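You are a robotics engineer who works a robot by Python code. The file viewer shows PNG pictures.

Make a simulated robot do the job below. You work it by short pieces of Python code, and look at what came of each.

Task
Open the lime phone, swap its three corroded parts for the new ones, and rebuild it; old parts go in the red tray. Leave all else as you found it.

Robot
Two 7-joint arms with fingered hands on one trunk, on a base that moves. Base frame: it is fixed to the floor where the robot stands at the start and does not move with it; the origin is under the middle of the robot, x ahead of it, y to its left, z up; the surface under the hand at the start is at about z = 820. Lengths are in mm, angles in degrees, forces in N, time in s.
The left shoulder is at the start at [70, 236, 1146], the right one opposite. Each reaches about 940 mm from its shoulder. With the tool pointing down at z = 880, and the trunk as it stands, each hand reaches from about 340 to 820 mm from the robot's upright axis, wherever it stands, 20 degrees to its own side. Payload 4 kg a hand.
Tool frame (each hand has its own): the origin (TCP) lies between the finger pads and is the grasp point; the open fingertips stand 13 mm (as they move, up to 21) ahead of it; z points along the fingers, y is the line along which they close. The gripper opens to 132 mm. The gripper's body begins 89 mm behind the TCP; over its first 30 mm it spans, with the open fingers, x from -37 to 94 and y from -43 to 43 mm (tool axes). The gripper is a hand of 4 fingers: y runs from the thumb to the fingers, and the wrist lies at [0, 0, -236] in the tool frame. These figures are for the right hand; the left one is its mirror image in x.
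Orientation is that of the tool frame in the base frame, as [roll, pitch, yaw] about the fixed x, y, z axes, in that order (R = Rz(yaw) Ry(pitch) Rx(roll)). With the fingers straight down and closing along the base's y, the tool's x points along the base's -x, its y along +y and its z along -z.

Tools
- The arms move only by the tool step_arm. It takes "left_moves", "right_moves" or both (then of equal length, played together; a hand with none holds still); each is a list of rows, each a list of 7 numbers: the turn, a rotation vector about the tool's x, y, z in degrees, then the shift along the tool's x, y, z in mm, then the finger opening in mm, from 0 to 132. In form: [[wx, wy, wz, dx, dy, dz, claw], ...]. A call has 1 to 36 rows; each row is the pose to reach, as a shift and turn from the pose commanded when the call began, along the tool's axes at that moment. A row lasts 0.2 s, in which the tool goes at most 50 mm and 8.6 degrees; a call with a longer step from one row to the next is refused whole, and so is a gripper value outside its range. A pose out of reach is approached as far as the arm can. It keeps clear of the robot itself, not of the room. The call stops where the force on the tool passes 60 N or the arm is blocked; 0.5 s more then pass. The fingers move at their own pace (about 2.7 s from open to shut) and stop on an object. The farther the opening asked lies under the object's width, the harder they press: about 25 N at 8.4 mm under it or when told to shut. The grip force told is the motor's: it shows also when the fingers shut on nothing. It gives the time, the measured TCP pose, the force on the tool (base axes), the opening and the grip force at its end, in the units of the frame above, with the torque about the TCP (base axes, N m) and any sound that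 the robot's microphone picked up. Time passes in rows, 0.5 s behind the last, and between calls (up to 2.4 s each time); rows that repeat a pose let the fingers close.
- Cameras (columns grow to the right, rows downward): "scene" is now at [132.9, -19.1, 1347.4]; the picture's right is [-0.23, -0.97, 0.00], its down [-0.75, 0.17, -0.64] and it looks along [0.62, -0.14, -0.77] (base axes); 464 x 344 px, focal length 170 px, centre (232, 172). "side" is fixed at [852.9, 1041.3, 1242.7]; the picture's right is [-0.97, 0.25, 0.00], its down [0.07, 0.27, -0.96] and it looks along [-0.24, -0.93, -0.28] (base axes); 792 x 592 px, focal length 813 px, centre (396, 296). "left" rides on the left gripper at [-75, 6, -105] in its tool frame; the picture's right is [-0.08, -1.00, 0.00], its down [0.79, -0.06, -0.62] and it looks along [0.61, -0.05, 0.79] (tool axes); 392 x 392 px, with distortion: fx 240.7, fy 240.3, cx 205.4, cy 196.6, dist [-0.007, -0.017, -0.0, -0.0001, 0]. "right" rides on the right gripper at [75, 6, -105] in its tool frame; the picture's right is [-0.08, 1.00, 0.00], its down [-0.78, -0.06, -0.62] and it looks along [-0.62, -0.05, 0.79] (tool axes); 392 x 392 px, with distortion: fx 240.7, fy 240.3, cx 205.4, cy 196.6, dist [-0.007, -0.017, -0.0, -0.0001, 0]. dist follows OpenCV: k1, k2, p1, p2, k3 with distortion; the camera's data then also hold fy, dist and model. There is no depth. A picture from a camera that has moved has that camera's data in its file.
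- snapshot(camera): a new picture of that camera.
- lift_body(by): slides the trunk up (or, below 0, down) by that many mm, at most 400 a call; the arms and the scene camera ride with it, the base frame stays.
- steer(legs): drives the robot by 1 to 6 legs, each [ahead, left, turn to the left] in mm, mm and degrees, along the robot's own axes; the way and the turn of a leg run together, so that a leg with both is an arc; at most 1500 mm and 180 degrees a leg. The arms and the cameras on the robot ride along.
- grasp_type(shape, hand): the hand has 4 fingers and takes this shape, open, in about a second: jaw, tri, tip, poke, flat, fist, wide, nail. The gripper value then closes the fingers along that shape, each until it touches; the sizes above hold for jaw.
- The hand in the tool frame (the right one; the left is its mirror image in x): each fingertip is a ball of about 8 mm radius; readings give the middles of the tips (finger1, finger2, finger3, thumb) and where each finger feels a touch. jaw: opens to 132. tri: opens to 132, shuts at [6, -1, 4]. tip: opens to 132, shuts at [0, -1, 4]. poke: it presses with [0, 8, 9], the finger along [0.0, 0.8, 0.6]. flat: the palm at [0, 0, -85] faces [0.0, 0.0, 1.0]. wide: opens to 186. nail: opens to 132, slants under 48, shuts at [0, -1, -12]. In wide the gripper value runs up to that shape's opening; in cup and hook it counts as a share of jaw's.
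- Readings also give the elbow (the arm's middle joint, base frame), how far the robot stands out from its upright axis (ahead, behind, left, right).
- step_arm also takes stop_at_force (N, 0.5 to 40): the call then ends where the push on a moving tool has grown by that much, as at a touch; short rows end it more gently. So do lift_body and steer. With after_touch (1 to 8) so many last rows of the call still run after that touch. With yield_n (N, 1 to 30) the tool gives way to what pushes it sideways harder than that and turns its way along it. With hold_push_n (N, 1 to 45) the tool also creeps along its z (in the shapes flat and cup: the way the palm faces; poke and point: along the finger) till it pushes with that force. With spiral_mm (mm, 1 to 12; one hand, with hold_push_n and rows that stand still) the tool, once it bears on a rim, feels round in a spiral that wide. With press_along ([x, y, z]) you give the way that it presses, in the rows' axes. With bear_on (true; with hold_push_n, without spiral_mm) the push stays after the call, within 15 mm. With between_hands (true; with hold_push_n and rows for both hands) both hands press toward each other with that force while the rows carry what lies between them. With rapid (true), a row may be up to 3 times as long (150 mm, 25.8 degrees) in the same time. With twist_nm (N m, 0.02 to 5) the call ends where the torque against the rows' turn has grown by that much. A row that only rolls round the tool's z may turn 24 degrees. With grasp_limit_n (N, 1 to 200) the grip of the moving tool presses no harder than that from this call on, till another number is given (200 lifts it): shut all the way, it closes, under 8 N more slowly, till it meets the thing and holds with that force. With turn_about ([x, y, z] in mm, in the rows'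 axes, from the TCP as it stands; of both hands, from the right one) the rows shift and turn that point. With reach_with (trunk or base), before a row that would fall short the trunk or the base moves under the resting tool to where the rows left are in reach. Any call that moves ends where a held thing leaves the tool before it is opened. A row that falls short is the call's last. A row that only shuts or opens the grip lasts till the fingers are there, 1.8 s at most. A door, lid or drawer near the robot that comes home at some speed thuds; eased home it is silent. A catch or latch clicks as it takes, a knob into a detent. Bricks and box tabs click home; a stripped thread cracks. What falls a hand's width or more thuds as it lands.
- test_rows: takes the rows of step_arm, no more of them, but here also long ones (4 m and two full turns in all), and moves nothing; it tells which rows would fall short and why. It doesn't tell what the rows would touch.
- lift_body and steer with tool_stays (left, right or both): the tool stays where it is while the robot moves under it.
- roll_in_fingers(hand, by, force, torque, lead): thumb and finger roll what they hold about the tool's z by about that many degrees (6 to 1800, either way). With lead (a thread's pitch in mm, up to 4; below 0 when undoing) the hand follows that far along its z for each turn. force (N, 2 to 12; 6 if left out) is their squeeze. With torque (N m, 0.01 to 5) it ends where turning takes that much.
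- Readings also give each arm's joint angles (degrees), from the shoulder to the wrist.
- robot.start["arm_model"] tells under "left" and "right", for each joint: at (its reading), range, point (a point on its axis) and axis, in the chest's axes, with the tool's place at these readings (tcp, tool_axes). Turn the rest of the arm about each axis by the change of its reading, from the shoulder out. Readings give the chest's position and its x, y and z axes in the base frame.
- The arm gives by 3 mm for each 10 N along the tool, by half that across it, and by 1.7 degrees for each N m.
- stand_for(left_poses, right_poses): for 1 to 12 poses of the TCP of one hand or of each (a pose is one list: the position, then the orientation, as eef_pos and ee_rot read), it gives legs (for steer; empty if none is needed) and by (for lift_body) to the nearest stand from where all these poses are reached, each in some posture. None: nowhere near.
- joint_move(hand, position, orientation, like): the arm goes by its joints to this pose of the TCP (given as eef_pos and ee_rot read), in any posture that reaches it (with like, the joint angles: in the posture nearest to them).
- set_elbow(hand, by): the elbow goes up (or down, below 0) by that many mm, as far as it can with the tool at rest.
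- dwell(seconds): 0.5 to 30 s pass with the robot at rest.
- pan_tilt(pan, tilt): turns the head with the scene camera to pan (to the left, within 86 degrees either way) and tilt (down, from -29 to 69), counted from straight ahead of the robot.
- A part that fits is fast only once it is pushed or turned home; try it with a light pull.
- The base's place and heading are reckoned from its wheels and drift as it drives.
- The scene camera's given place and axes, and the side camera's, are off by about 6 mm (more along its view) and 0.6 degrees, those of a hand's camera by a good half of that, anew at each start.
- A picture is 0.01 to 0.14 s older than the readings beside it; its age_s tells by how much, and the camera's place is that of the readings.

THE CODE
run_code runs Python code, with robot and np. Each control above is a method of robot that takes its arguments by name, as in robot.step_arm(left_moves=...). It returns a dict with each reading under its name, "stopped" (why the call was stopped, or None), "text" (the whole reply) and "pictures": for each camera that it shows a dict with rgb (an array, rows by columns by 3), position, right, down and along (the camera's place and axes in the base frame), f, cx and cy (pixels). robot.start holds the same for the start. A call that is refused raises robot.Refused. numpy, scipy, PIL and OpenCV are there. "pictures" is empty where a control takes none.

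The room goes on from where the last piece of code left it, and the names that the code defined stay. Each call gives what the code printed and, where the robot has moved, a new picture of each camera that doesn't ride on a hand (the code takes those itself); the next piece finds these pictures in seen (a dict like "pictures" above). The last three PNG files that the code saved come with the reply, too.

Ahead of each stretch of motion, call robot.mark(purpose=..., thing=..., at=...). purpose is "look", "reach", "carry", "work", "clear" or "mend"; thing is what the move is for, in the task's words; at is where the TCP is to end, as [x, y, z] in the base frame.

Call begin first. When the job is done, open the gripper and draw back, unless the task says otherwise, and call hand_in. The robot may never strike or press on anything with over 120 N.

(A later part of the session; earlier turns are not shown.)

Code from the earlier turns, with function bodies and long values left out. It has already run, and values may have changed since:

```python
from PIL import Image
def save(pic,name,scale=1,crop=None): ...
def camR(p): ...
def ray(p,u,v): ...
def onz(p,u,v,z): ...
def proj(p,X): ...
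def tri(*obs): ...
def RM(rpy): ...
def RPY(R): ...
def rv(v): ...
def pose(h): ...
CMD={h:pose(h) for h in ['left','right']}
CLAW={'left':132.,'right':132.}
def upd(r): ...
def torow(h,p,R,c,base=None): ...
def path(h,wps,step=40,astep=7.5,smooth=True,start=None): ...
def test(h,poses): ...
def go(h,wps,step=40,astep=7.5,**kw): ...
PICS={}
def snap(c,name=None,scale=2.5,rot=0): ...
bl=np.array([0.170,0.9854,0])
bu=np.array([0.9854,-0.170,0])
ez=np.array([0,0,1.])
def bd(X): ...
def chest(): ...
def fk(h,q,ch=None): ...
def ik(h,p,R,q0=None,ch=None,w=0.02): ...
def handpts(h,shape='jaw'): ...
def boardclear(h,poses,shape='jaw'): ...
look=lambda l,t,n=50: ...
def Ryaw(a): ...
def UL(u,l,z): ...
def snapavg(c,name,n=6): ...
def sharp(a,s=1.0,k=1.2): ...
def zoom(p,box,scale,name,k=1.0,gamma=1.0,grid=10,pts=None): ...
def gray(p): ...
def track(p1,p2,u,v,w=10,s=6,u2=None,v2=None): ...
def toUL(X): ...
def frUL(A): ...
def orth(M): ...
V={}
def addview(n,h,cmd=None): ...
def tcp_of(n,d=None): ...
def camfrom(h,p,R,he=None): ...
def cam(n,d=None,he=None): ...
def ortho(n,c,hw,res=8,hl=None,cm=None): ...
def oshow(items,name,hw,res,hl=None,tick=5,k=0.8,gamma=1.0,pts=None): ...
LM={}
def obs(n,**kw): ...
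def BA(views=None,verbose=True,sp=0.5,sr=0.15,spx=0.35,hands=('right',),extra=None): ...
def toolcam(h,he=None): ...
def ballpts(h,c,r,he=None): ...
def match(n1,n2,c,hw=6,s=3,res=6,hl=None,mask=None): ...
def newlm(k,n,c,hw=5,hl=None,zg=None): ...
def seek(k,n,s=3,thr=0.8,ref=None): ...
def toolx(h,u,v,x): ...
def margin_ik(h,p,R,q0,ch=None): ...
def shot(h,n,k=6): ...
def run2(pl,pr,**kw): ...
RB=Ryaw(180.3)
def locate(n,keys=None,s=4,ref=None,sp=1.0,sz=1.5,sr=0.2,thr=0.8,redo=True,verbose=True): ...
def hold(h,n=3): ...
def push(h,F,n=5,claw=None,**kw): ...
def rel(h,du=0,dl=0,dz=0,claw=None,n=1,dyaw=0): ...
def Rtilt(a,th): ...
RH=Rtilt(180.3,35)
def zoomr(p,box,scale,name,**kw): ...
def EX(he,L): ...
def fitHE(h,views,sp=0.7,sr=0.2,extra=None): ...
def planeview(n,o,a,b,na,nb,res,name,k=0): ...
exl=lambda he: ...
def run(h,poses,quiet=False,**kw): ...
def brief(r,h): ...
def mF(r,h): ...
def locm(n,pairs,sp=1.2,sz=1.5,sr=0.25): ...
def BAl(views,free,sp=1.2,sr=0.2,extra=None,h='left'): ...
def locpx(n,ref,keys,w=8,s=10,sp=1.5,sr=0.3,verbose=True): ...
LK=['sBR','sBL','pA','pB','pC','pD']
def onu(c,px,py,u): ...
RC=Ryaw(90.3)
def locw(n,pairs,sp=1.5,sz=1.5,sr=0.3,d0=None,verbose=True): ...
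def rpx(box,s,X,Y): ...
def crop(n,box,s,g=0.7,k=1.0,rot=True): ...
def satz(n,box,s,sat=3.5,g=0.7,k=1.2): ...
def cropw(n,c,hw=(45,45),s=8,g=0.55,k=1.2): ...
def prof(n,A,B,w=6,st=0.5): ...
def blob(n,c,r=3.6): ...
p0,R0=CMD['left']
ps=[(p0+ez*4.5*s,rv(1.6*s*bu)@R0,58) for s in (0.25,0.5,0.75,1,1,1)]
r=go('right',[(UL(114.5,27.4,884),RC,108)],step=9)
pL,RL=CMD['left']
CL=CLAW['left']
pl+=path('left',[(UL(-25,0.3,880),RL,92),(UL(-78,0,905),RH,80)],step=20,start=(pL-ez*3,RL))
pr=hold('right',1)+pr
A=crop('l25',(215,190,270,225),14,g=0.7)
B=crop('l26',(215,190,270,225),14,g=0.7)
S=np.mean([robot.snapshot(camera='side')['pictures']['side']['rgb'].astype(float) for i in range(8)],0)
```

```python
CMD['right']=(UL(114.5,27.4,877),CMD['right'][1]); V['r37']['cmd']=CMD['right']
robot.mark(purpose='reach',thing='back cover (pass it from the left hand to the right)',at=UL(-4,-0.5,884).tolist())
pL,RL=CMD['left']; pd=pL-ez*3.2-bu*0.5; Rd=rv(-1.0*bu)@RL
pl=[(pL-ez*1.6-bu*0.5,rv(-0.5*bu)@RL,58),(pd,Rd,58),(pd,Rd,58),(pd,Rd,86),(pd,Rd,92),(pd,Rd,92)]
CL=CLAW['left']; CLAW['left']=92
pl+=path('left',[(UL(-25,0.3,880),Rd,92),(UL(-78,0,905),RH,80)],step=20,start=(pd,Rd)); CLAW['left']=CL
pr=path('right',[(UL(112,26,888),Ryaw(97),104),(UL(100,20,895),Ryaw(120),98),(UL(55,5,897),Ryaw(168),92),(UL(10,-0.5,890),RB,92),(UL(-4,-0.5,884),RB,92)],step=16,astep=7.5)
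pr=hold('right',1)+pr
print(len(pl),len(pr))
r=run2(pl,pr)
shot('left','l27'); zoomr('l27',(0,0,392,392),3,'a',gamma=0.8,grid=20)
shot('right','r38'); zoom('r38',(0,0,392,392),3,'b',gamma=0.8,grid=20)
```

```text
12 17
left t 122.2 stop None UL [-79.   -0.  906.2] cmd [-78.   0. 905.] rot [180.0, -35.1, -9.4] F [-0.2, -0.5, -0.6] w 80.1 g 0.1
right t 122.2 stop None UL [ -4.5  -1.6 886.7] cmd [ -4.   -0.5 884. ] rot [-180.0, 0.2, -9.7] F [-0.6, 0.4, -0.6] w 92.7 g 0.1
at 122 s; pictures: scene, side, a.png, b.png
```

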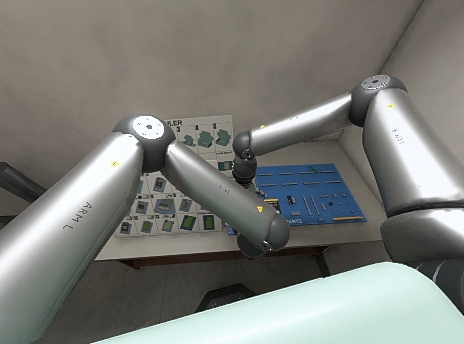

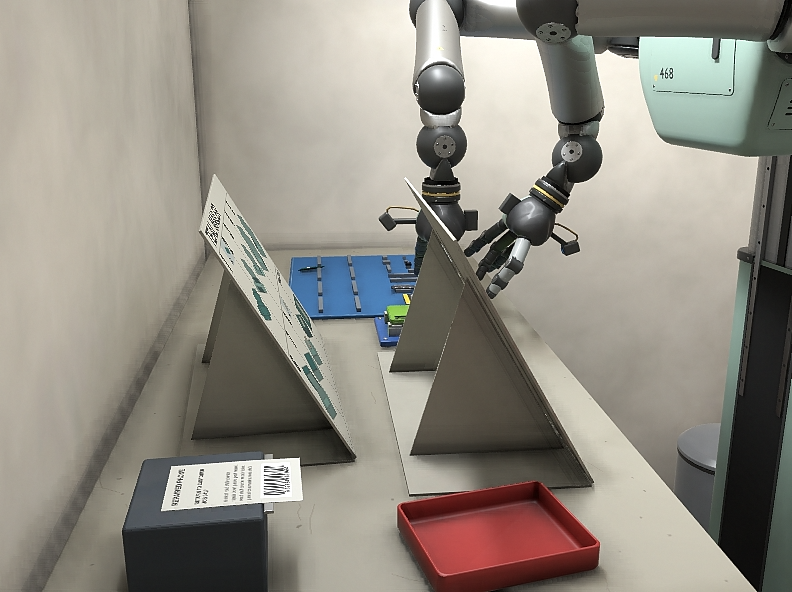

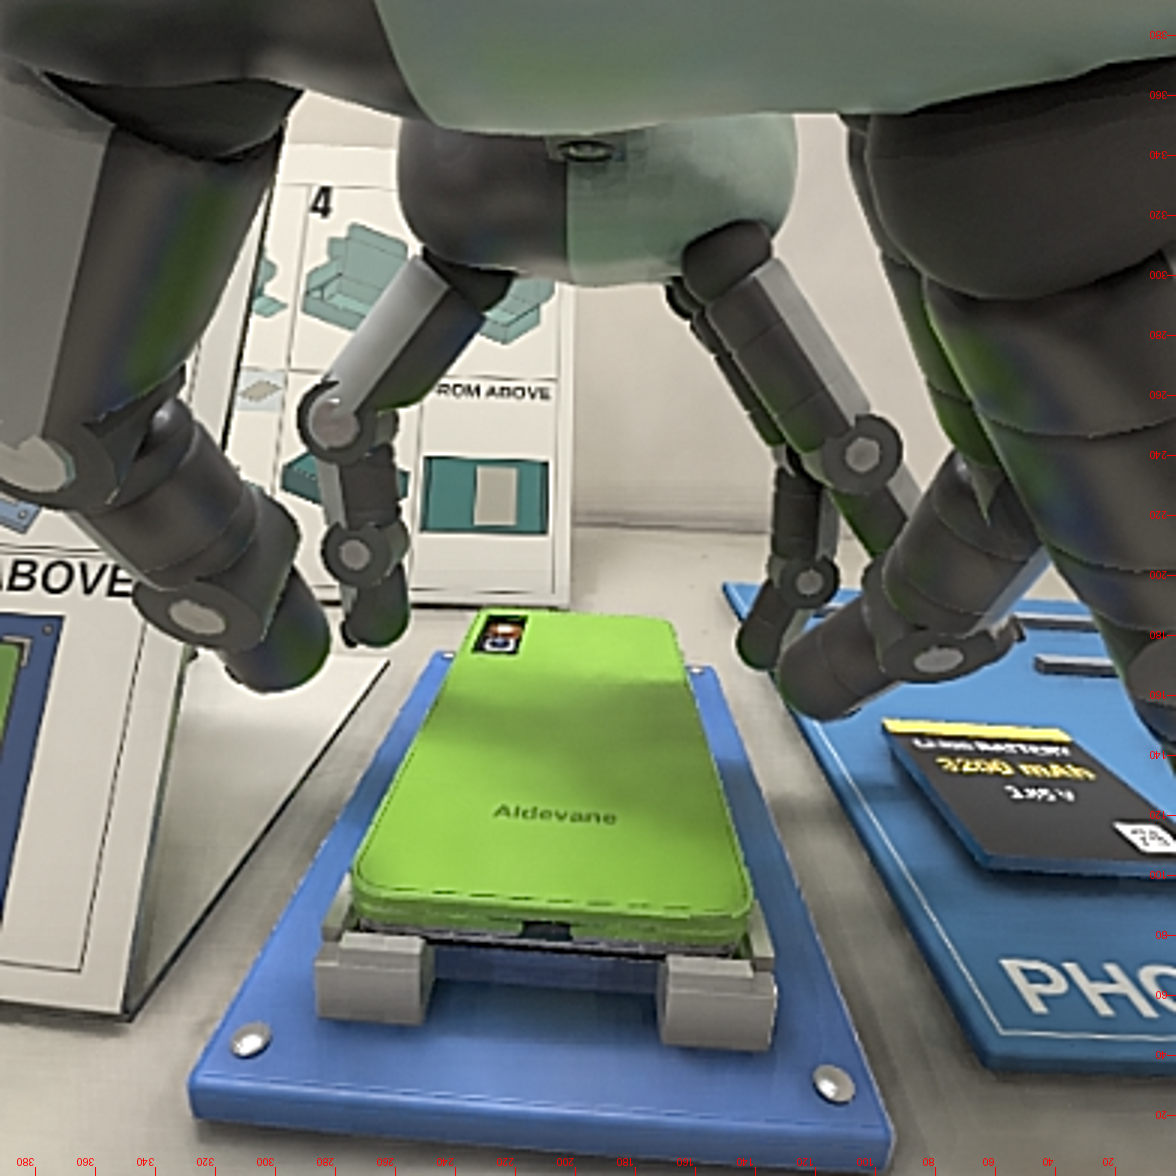

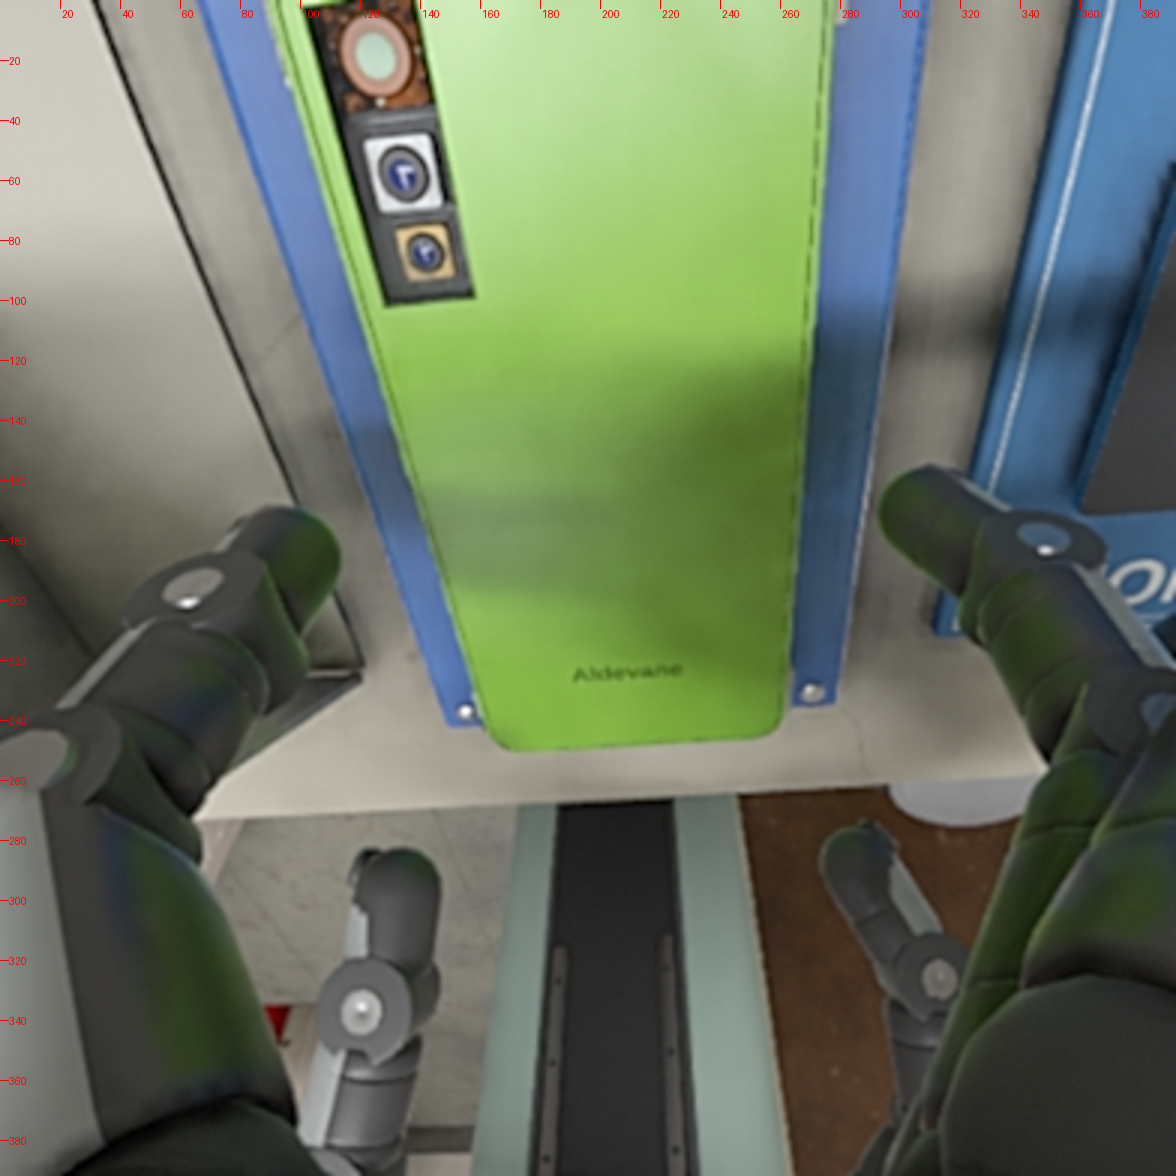

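```python
def spot(n,k,w=5):
    """centre of a bright screw head near its predicted place"""
    q=proj(cam(n),frUL(LM[k]))[0]; a=np.asarray(V[n]['rgb'],np.float32); return q
print(spot('r38','sBL'),spot('r38','sBR'),spot('l27','sBL'),spot('l27','sBR'))
zoom('r38',(140,205,290,260),9,'a',gamma=0.8,grid=10,pts=[spot('r38','sBL'),spot('r38','sBR')])
locpx('l27','l9',LK)
pts=proj(cam('l27'),frUL(np.array([[-85.5,l,z] for l in (-25,0,25) for z in (849.2,855.2)])))
zoomr('l27',(120,40,300,115),8,'b',gamma=0.8,pts=pts)
oshow([('r38',(50,27,856.7)),('r30',(50,27,856.7))],'c',26,12,hl=16,tick=2,gamma=0.6)
```

```text
[154.6  236.75] [270.69 230.48] [309.42  46.43] [114.5   31.29]
l27 UL [-76.92   0.21 905.41] cmd [-77.99   0.   905.  ] drot [ 0.01 -0.04 -0.01] {'pB': 0.0, 'pC': 0.0}
at 122 s; pictures: a.png, b.png, c.png
```

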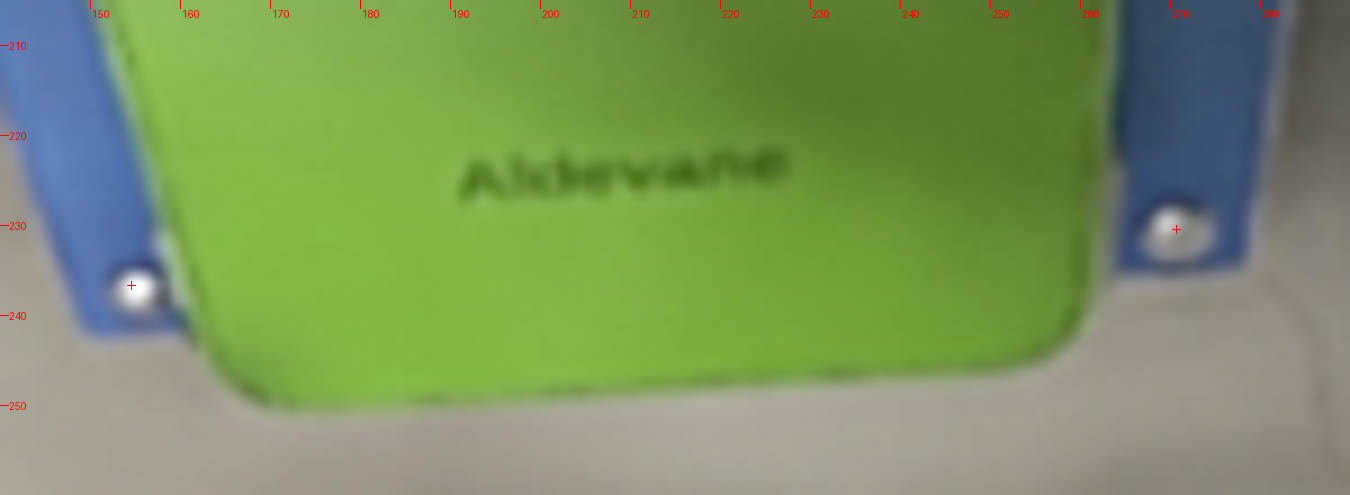

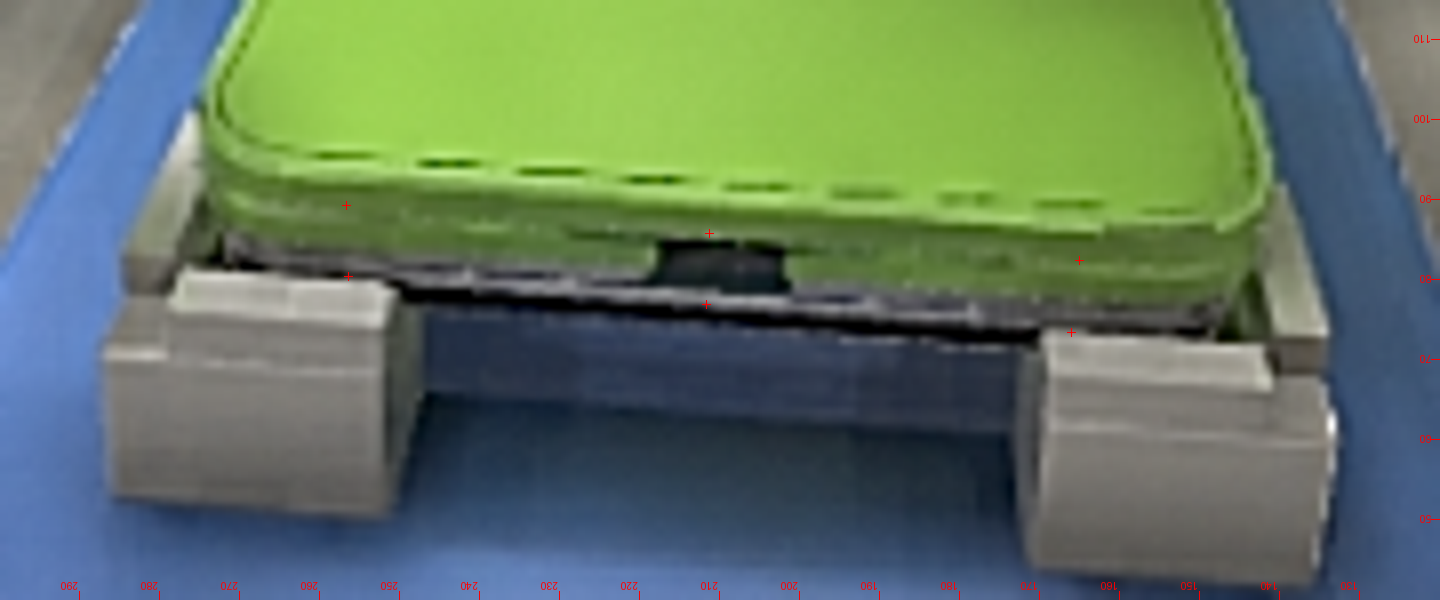

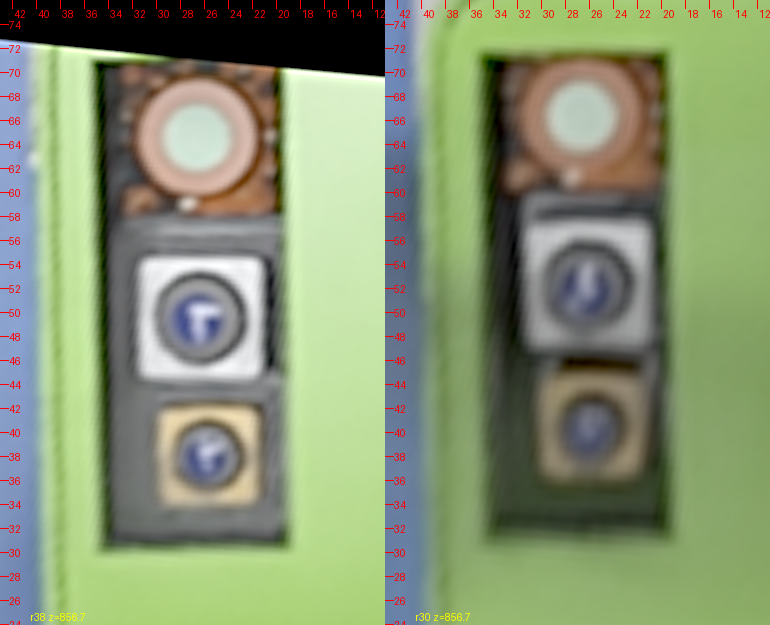

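```python
g=UL(-3,-0.1,858.4)
robot.mark(purpose='reach',thing='back cover',at=g.tolist())
ps=path('right',[(UL(-3,-0.1,868),RB,88),(g,RB,86)],step=10)+[(g,RB,64)]*4
r=run('right',ps,grasp_limit_n=7)
print(r['right_fingertips'])
shot('right','r39'); 
robot.mark(purpose='carry',thing='back cover',at=UL(-3,-0.1,878).tolist())
ps=[(g+ez*z,RB,64) for z in (1.5,4,7,11,16,20,20,20)]
r=run('right',ps)
shot('left','l28'); zoomr('l28',(60,20,340,260),5,'a',gamma=0.8,grid=20)
shot('right','r40'); zoom('r40',(0,0,392,392),3,'b',gamma=0.8,grid=20)
```

```text
right t 125.1 stop None UL [ -3.   -1.4 861.3] cmd [ -3.   -0.1 858.4] rot [-180.0, 0.2, -9.7] F [-0.4, 0.1, 0.8] w 72.9 g 6.9
    left_mean force: [-0.01, 0.1, -0.02] | right_mean force: [0.08, 0.1, 0.17] | right_touch: [-, [-0.1, 39.3, 5.7], -, [0.0, -39.1, 4.1]]
[[23.0, 85.2, -0.3], [0.1, 43.8, 4.8], [-22.6, 84.6, 1.0], [-0.5, -45.9, 3.9]]
right t 126.9 stop None UL [ -6.3  -1.8 880. ] cmd [ -3.   -0.1 878.4] rot [-180.0, 0.2, -9.7] F [-2.5, 1.4, -1.2] w 84.9 g 6.4
    left_mean force: [-0.04, -0.25, 0.28] | right_mean force: [-2.49, 1.17, -0.66] | right_touch: [-, [0.1, 38.8, 5.4], -, [-0.2, -39.0, 3.0]]
at 127 s; pictures: scene, side, a.png, b.png
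```

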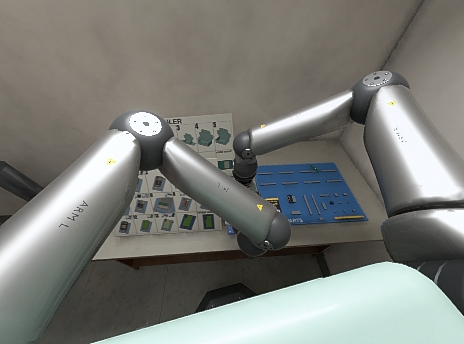

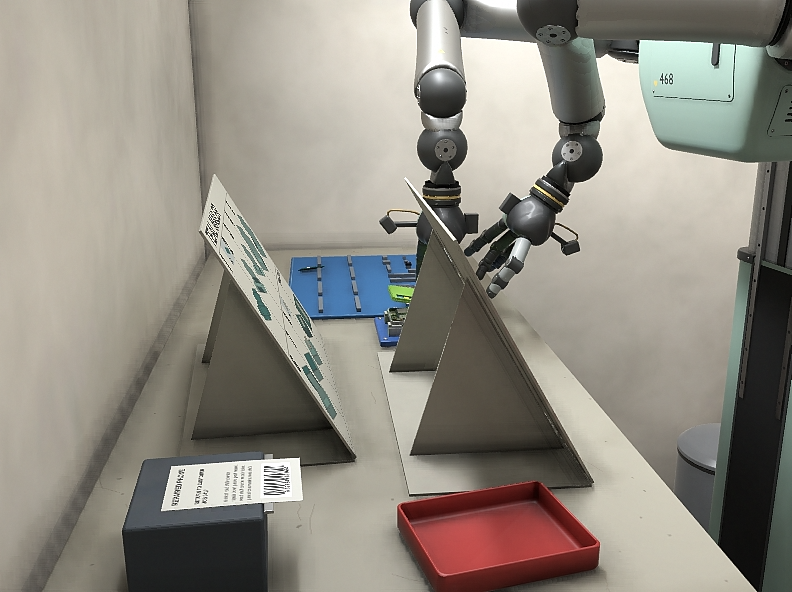

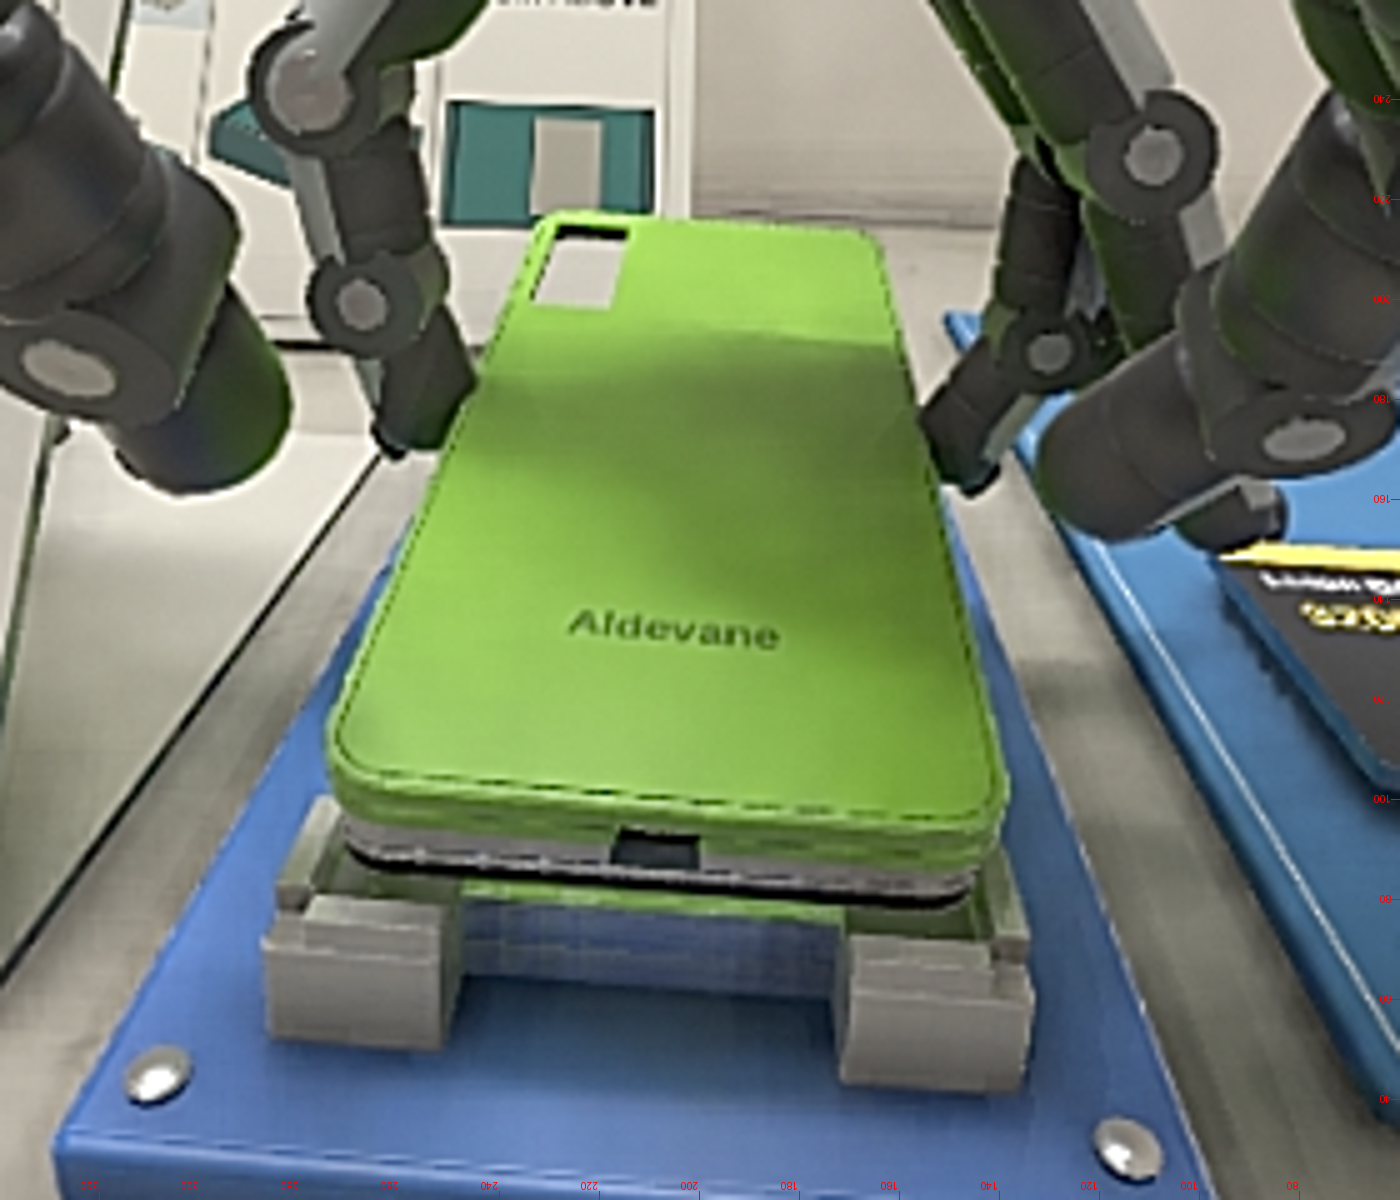

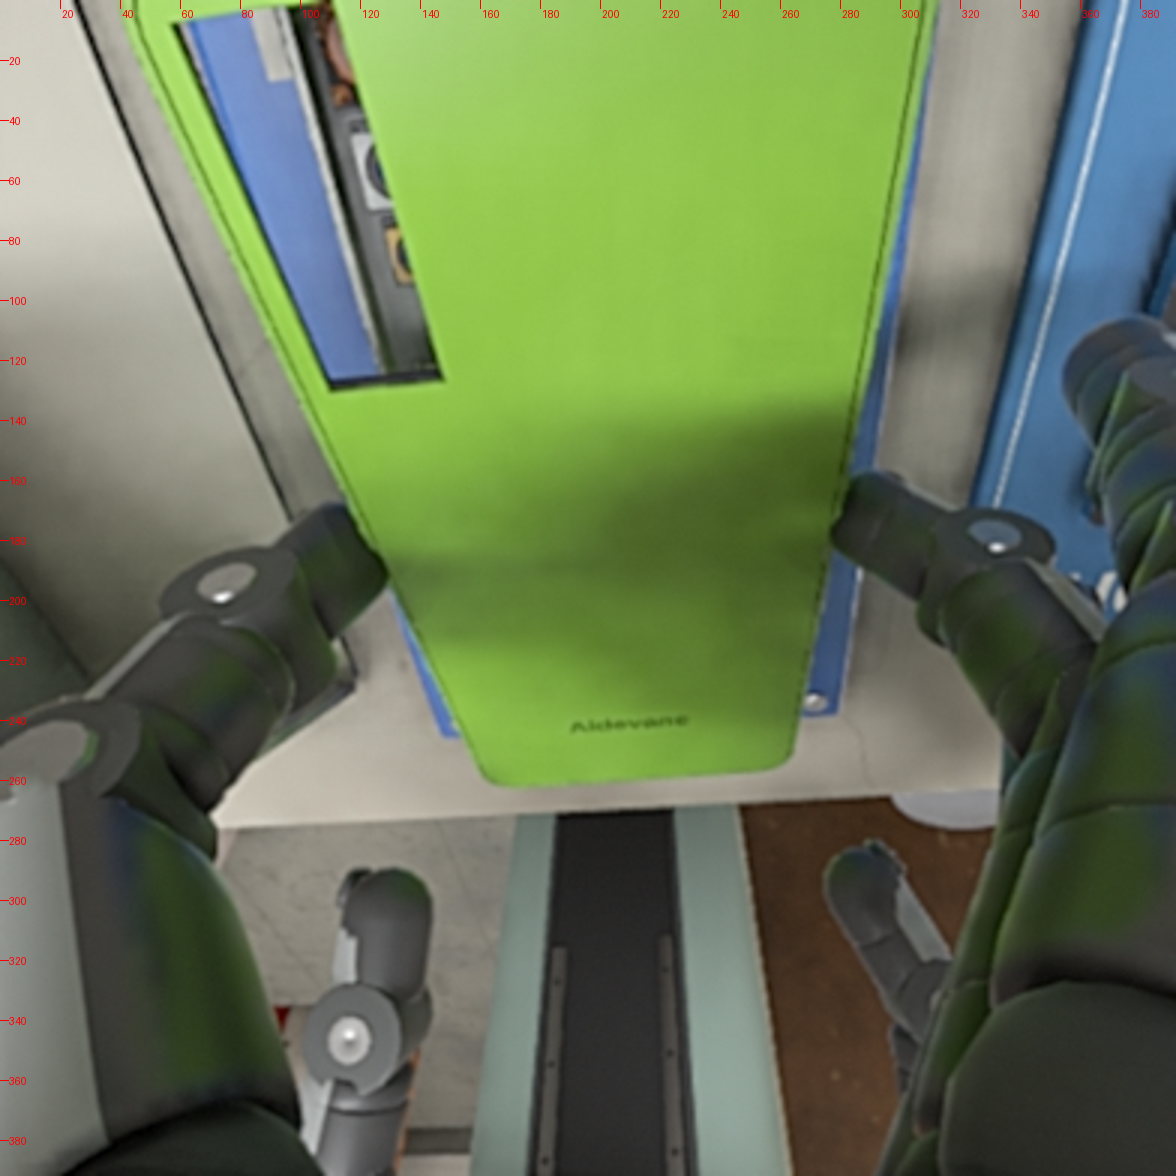

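```python
robot.mark(purpose='mend',thing='back cover (free its near lip)',at=UL(-4.6,0.1,871.9).tolist())
p0=CMD['right'][0]
ps=[(p0+ez*z+bu*u+bl*l,RB,64) for z,u,l in ((-2,-0.1,0),(-4.5,-0.3,0.1),(-6.5,-0.9,0.2),(-6.5,-1.6,0.2),(-6.5,-1.6,0.2),(-6.5,-1.6,0.2))]
r=run('right',ps)
shot('left','l29'); zoomr('l29',(110,40,310,230),6,'a',gamma=0.8,grid=20)
```

```text
right t 128.1 stop None UL [ -5.7  -1.4 875. ] cmd [ -4.6   0.1 871.9] rot [-180.0, 0.1, -9.7] F [-0.2, 0.2, 0.2] w 85.2 g 7.0
    left_mean force: [-0.18, -0.16, 0.18] | right_mean force: [0.31, 0.22, -0.79] | right_touch: [-, [-0.5, 38.8, 5.3], -, [-0.3, -38.8, 2.6]]
at 128 s; pictures: scene, side, a.png
```

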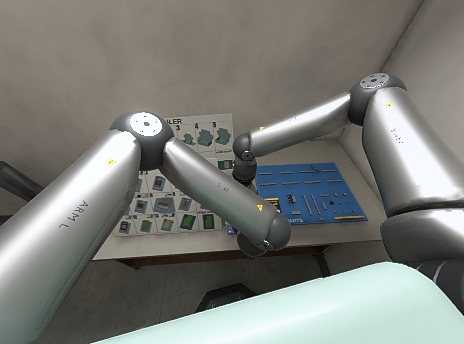

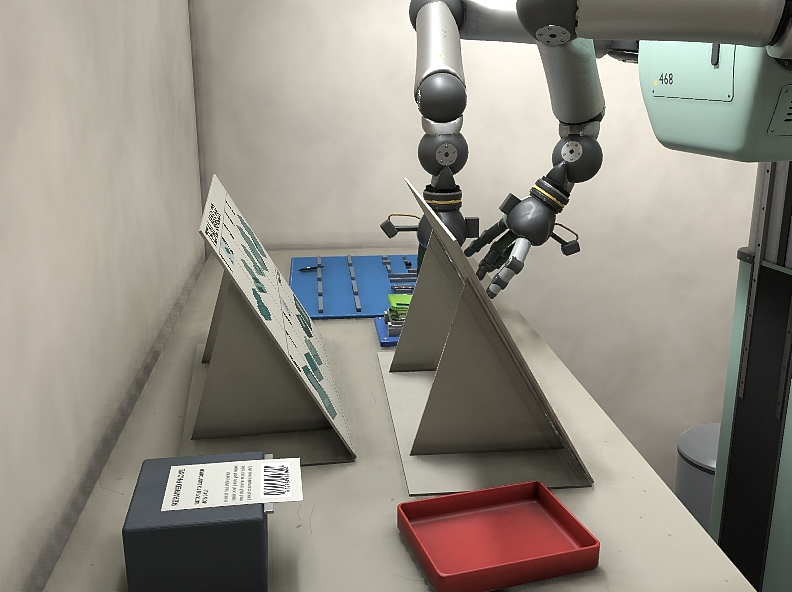

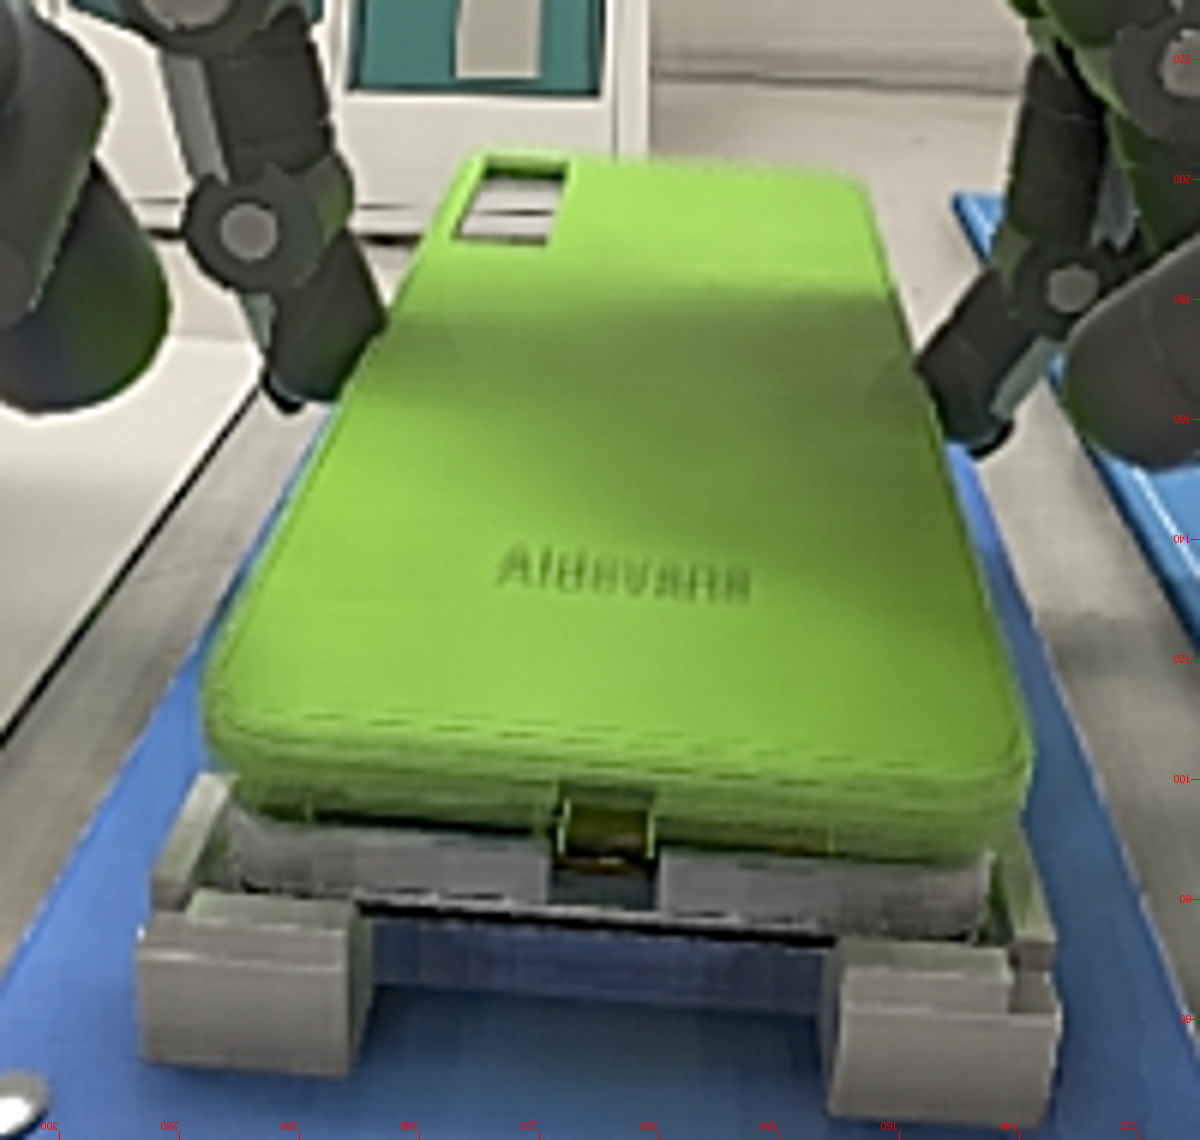

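```python
shot('left','l30',k=2); zoomr('l30',(110,40,310,230),6,'a',gamma=0.8,grid=20)
shot('right','r41',k=2); zoom('r41',(0,0,392,392),3,'b',gamma=0.8,grid=20)
```

```text
at 129 s; pictures: a.png, b.png
```

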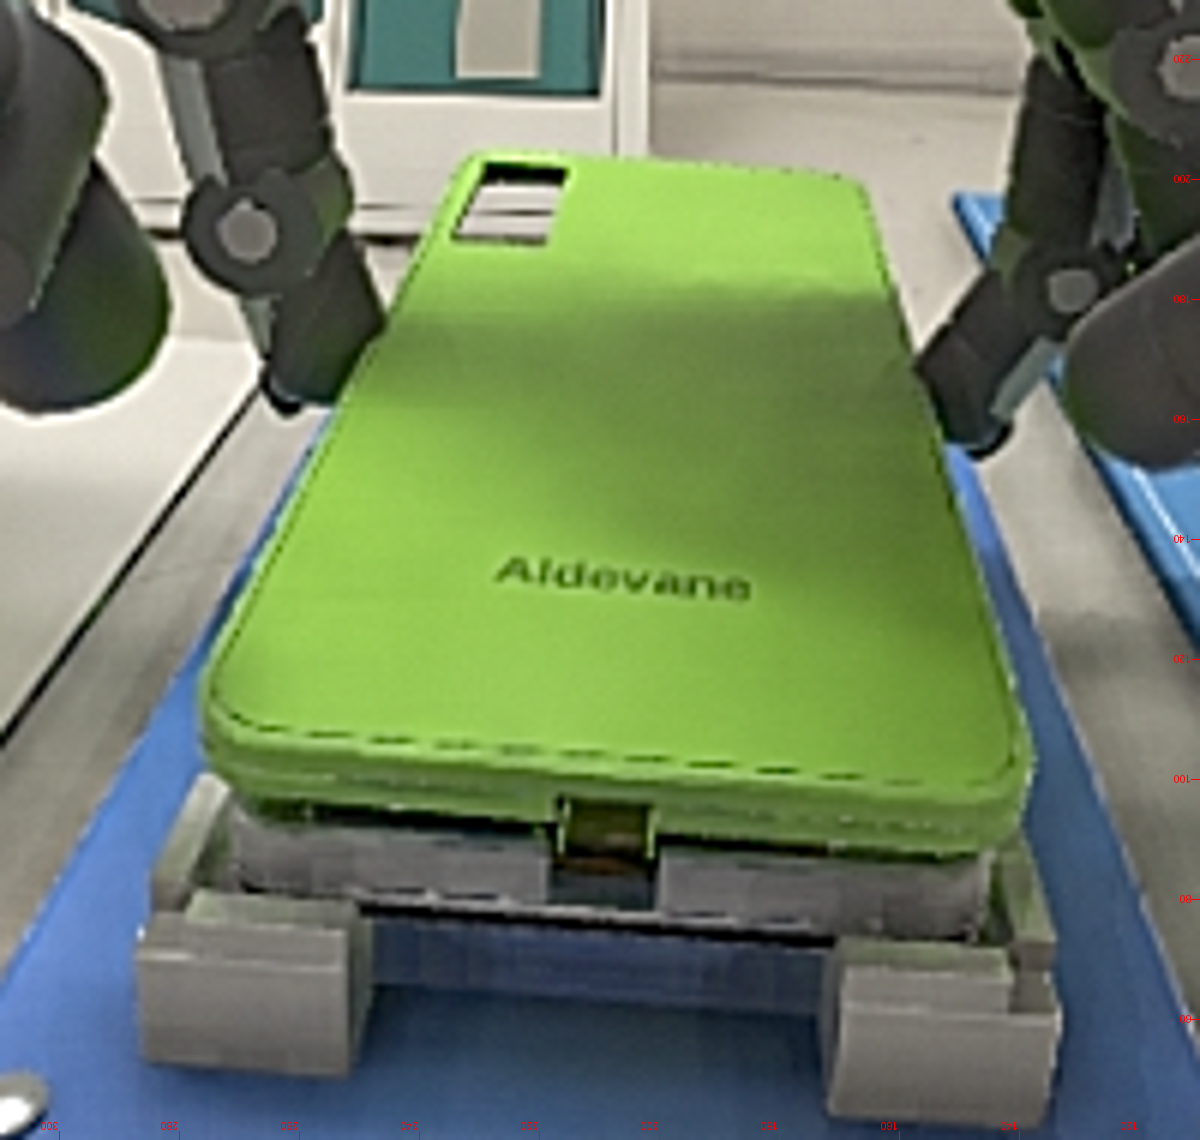

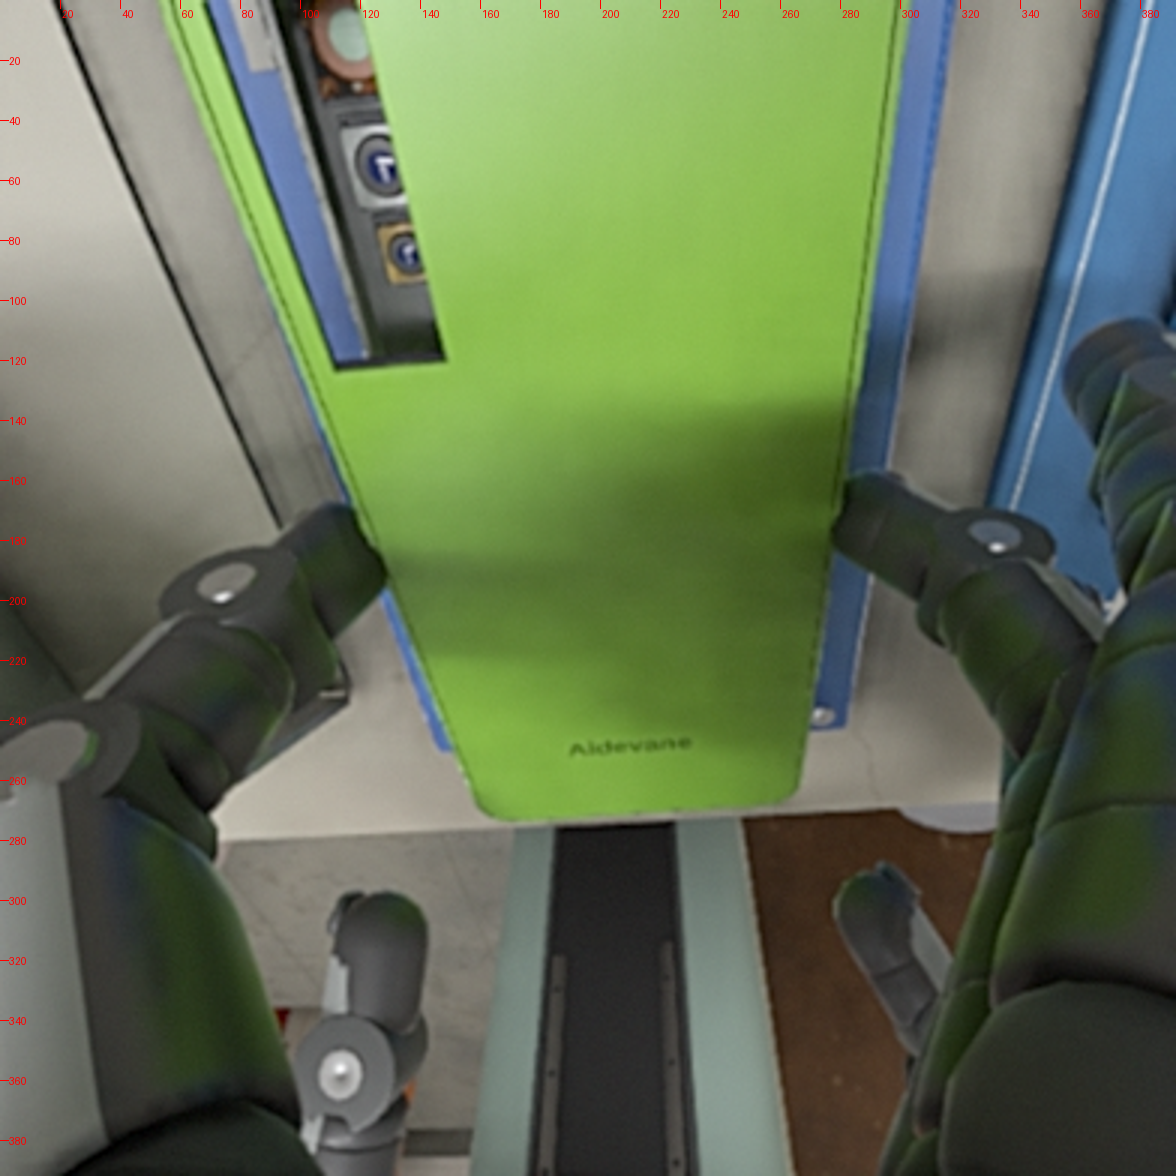

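```python
robot.mark(purpose='carry',thing='back cover',at=UL(159,-196,862).tolist())
r=go('right',[(UL(-4.6,0.1,888),RB,64),(UL(30,-50,895),RB,64),(UL(140,-175,880),RB,64),(UL(159,-196,864),RB,64)],step=22)
shot('left','l31'); zoomr('l31',(110,40,310,210),7,'a',gamma=0.7,grid=20)
shot('right','r42'); zoom('r42',(0,0,392,392),3,'b',gamma=0.8,grid=20)
```

```text
right t 132.0 stop None UL [ 158.3 -198.   866.3] cmd [ 159. -196.  864.] rot [-179.8, -0.1, -9.6] F [-0.9, 0.0, -0.8] w 85.2 g 7.4
    right_touch: [-, [0.2, 39.0, 4.3], -, [-0.7, -39.1, 3.1]]
at 132 s; pictures: scene, side, a.png, b.png
```

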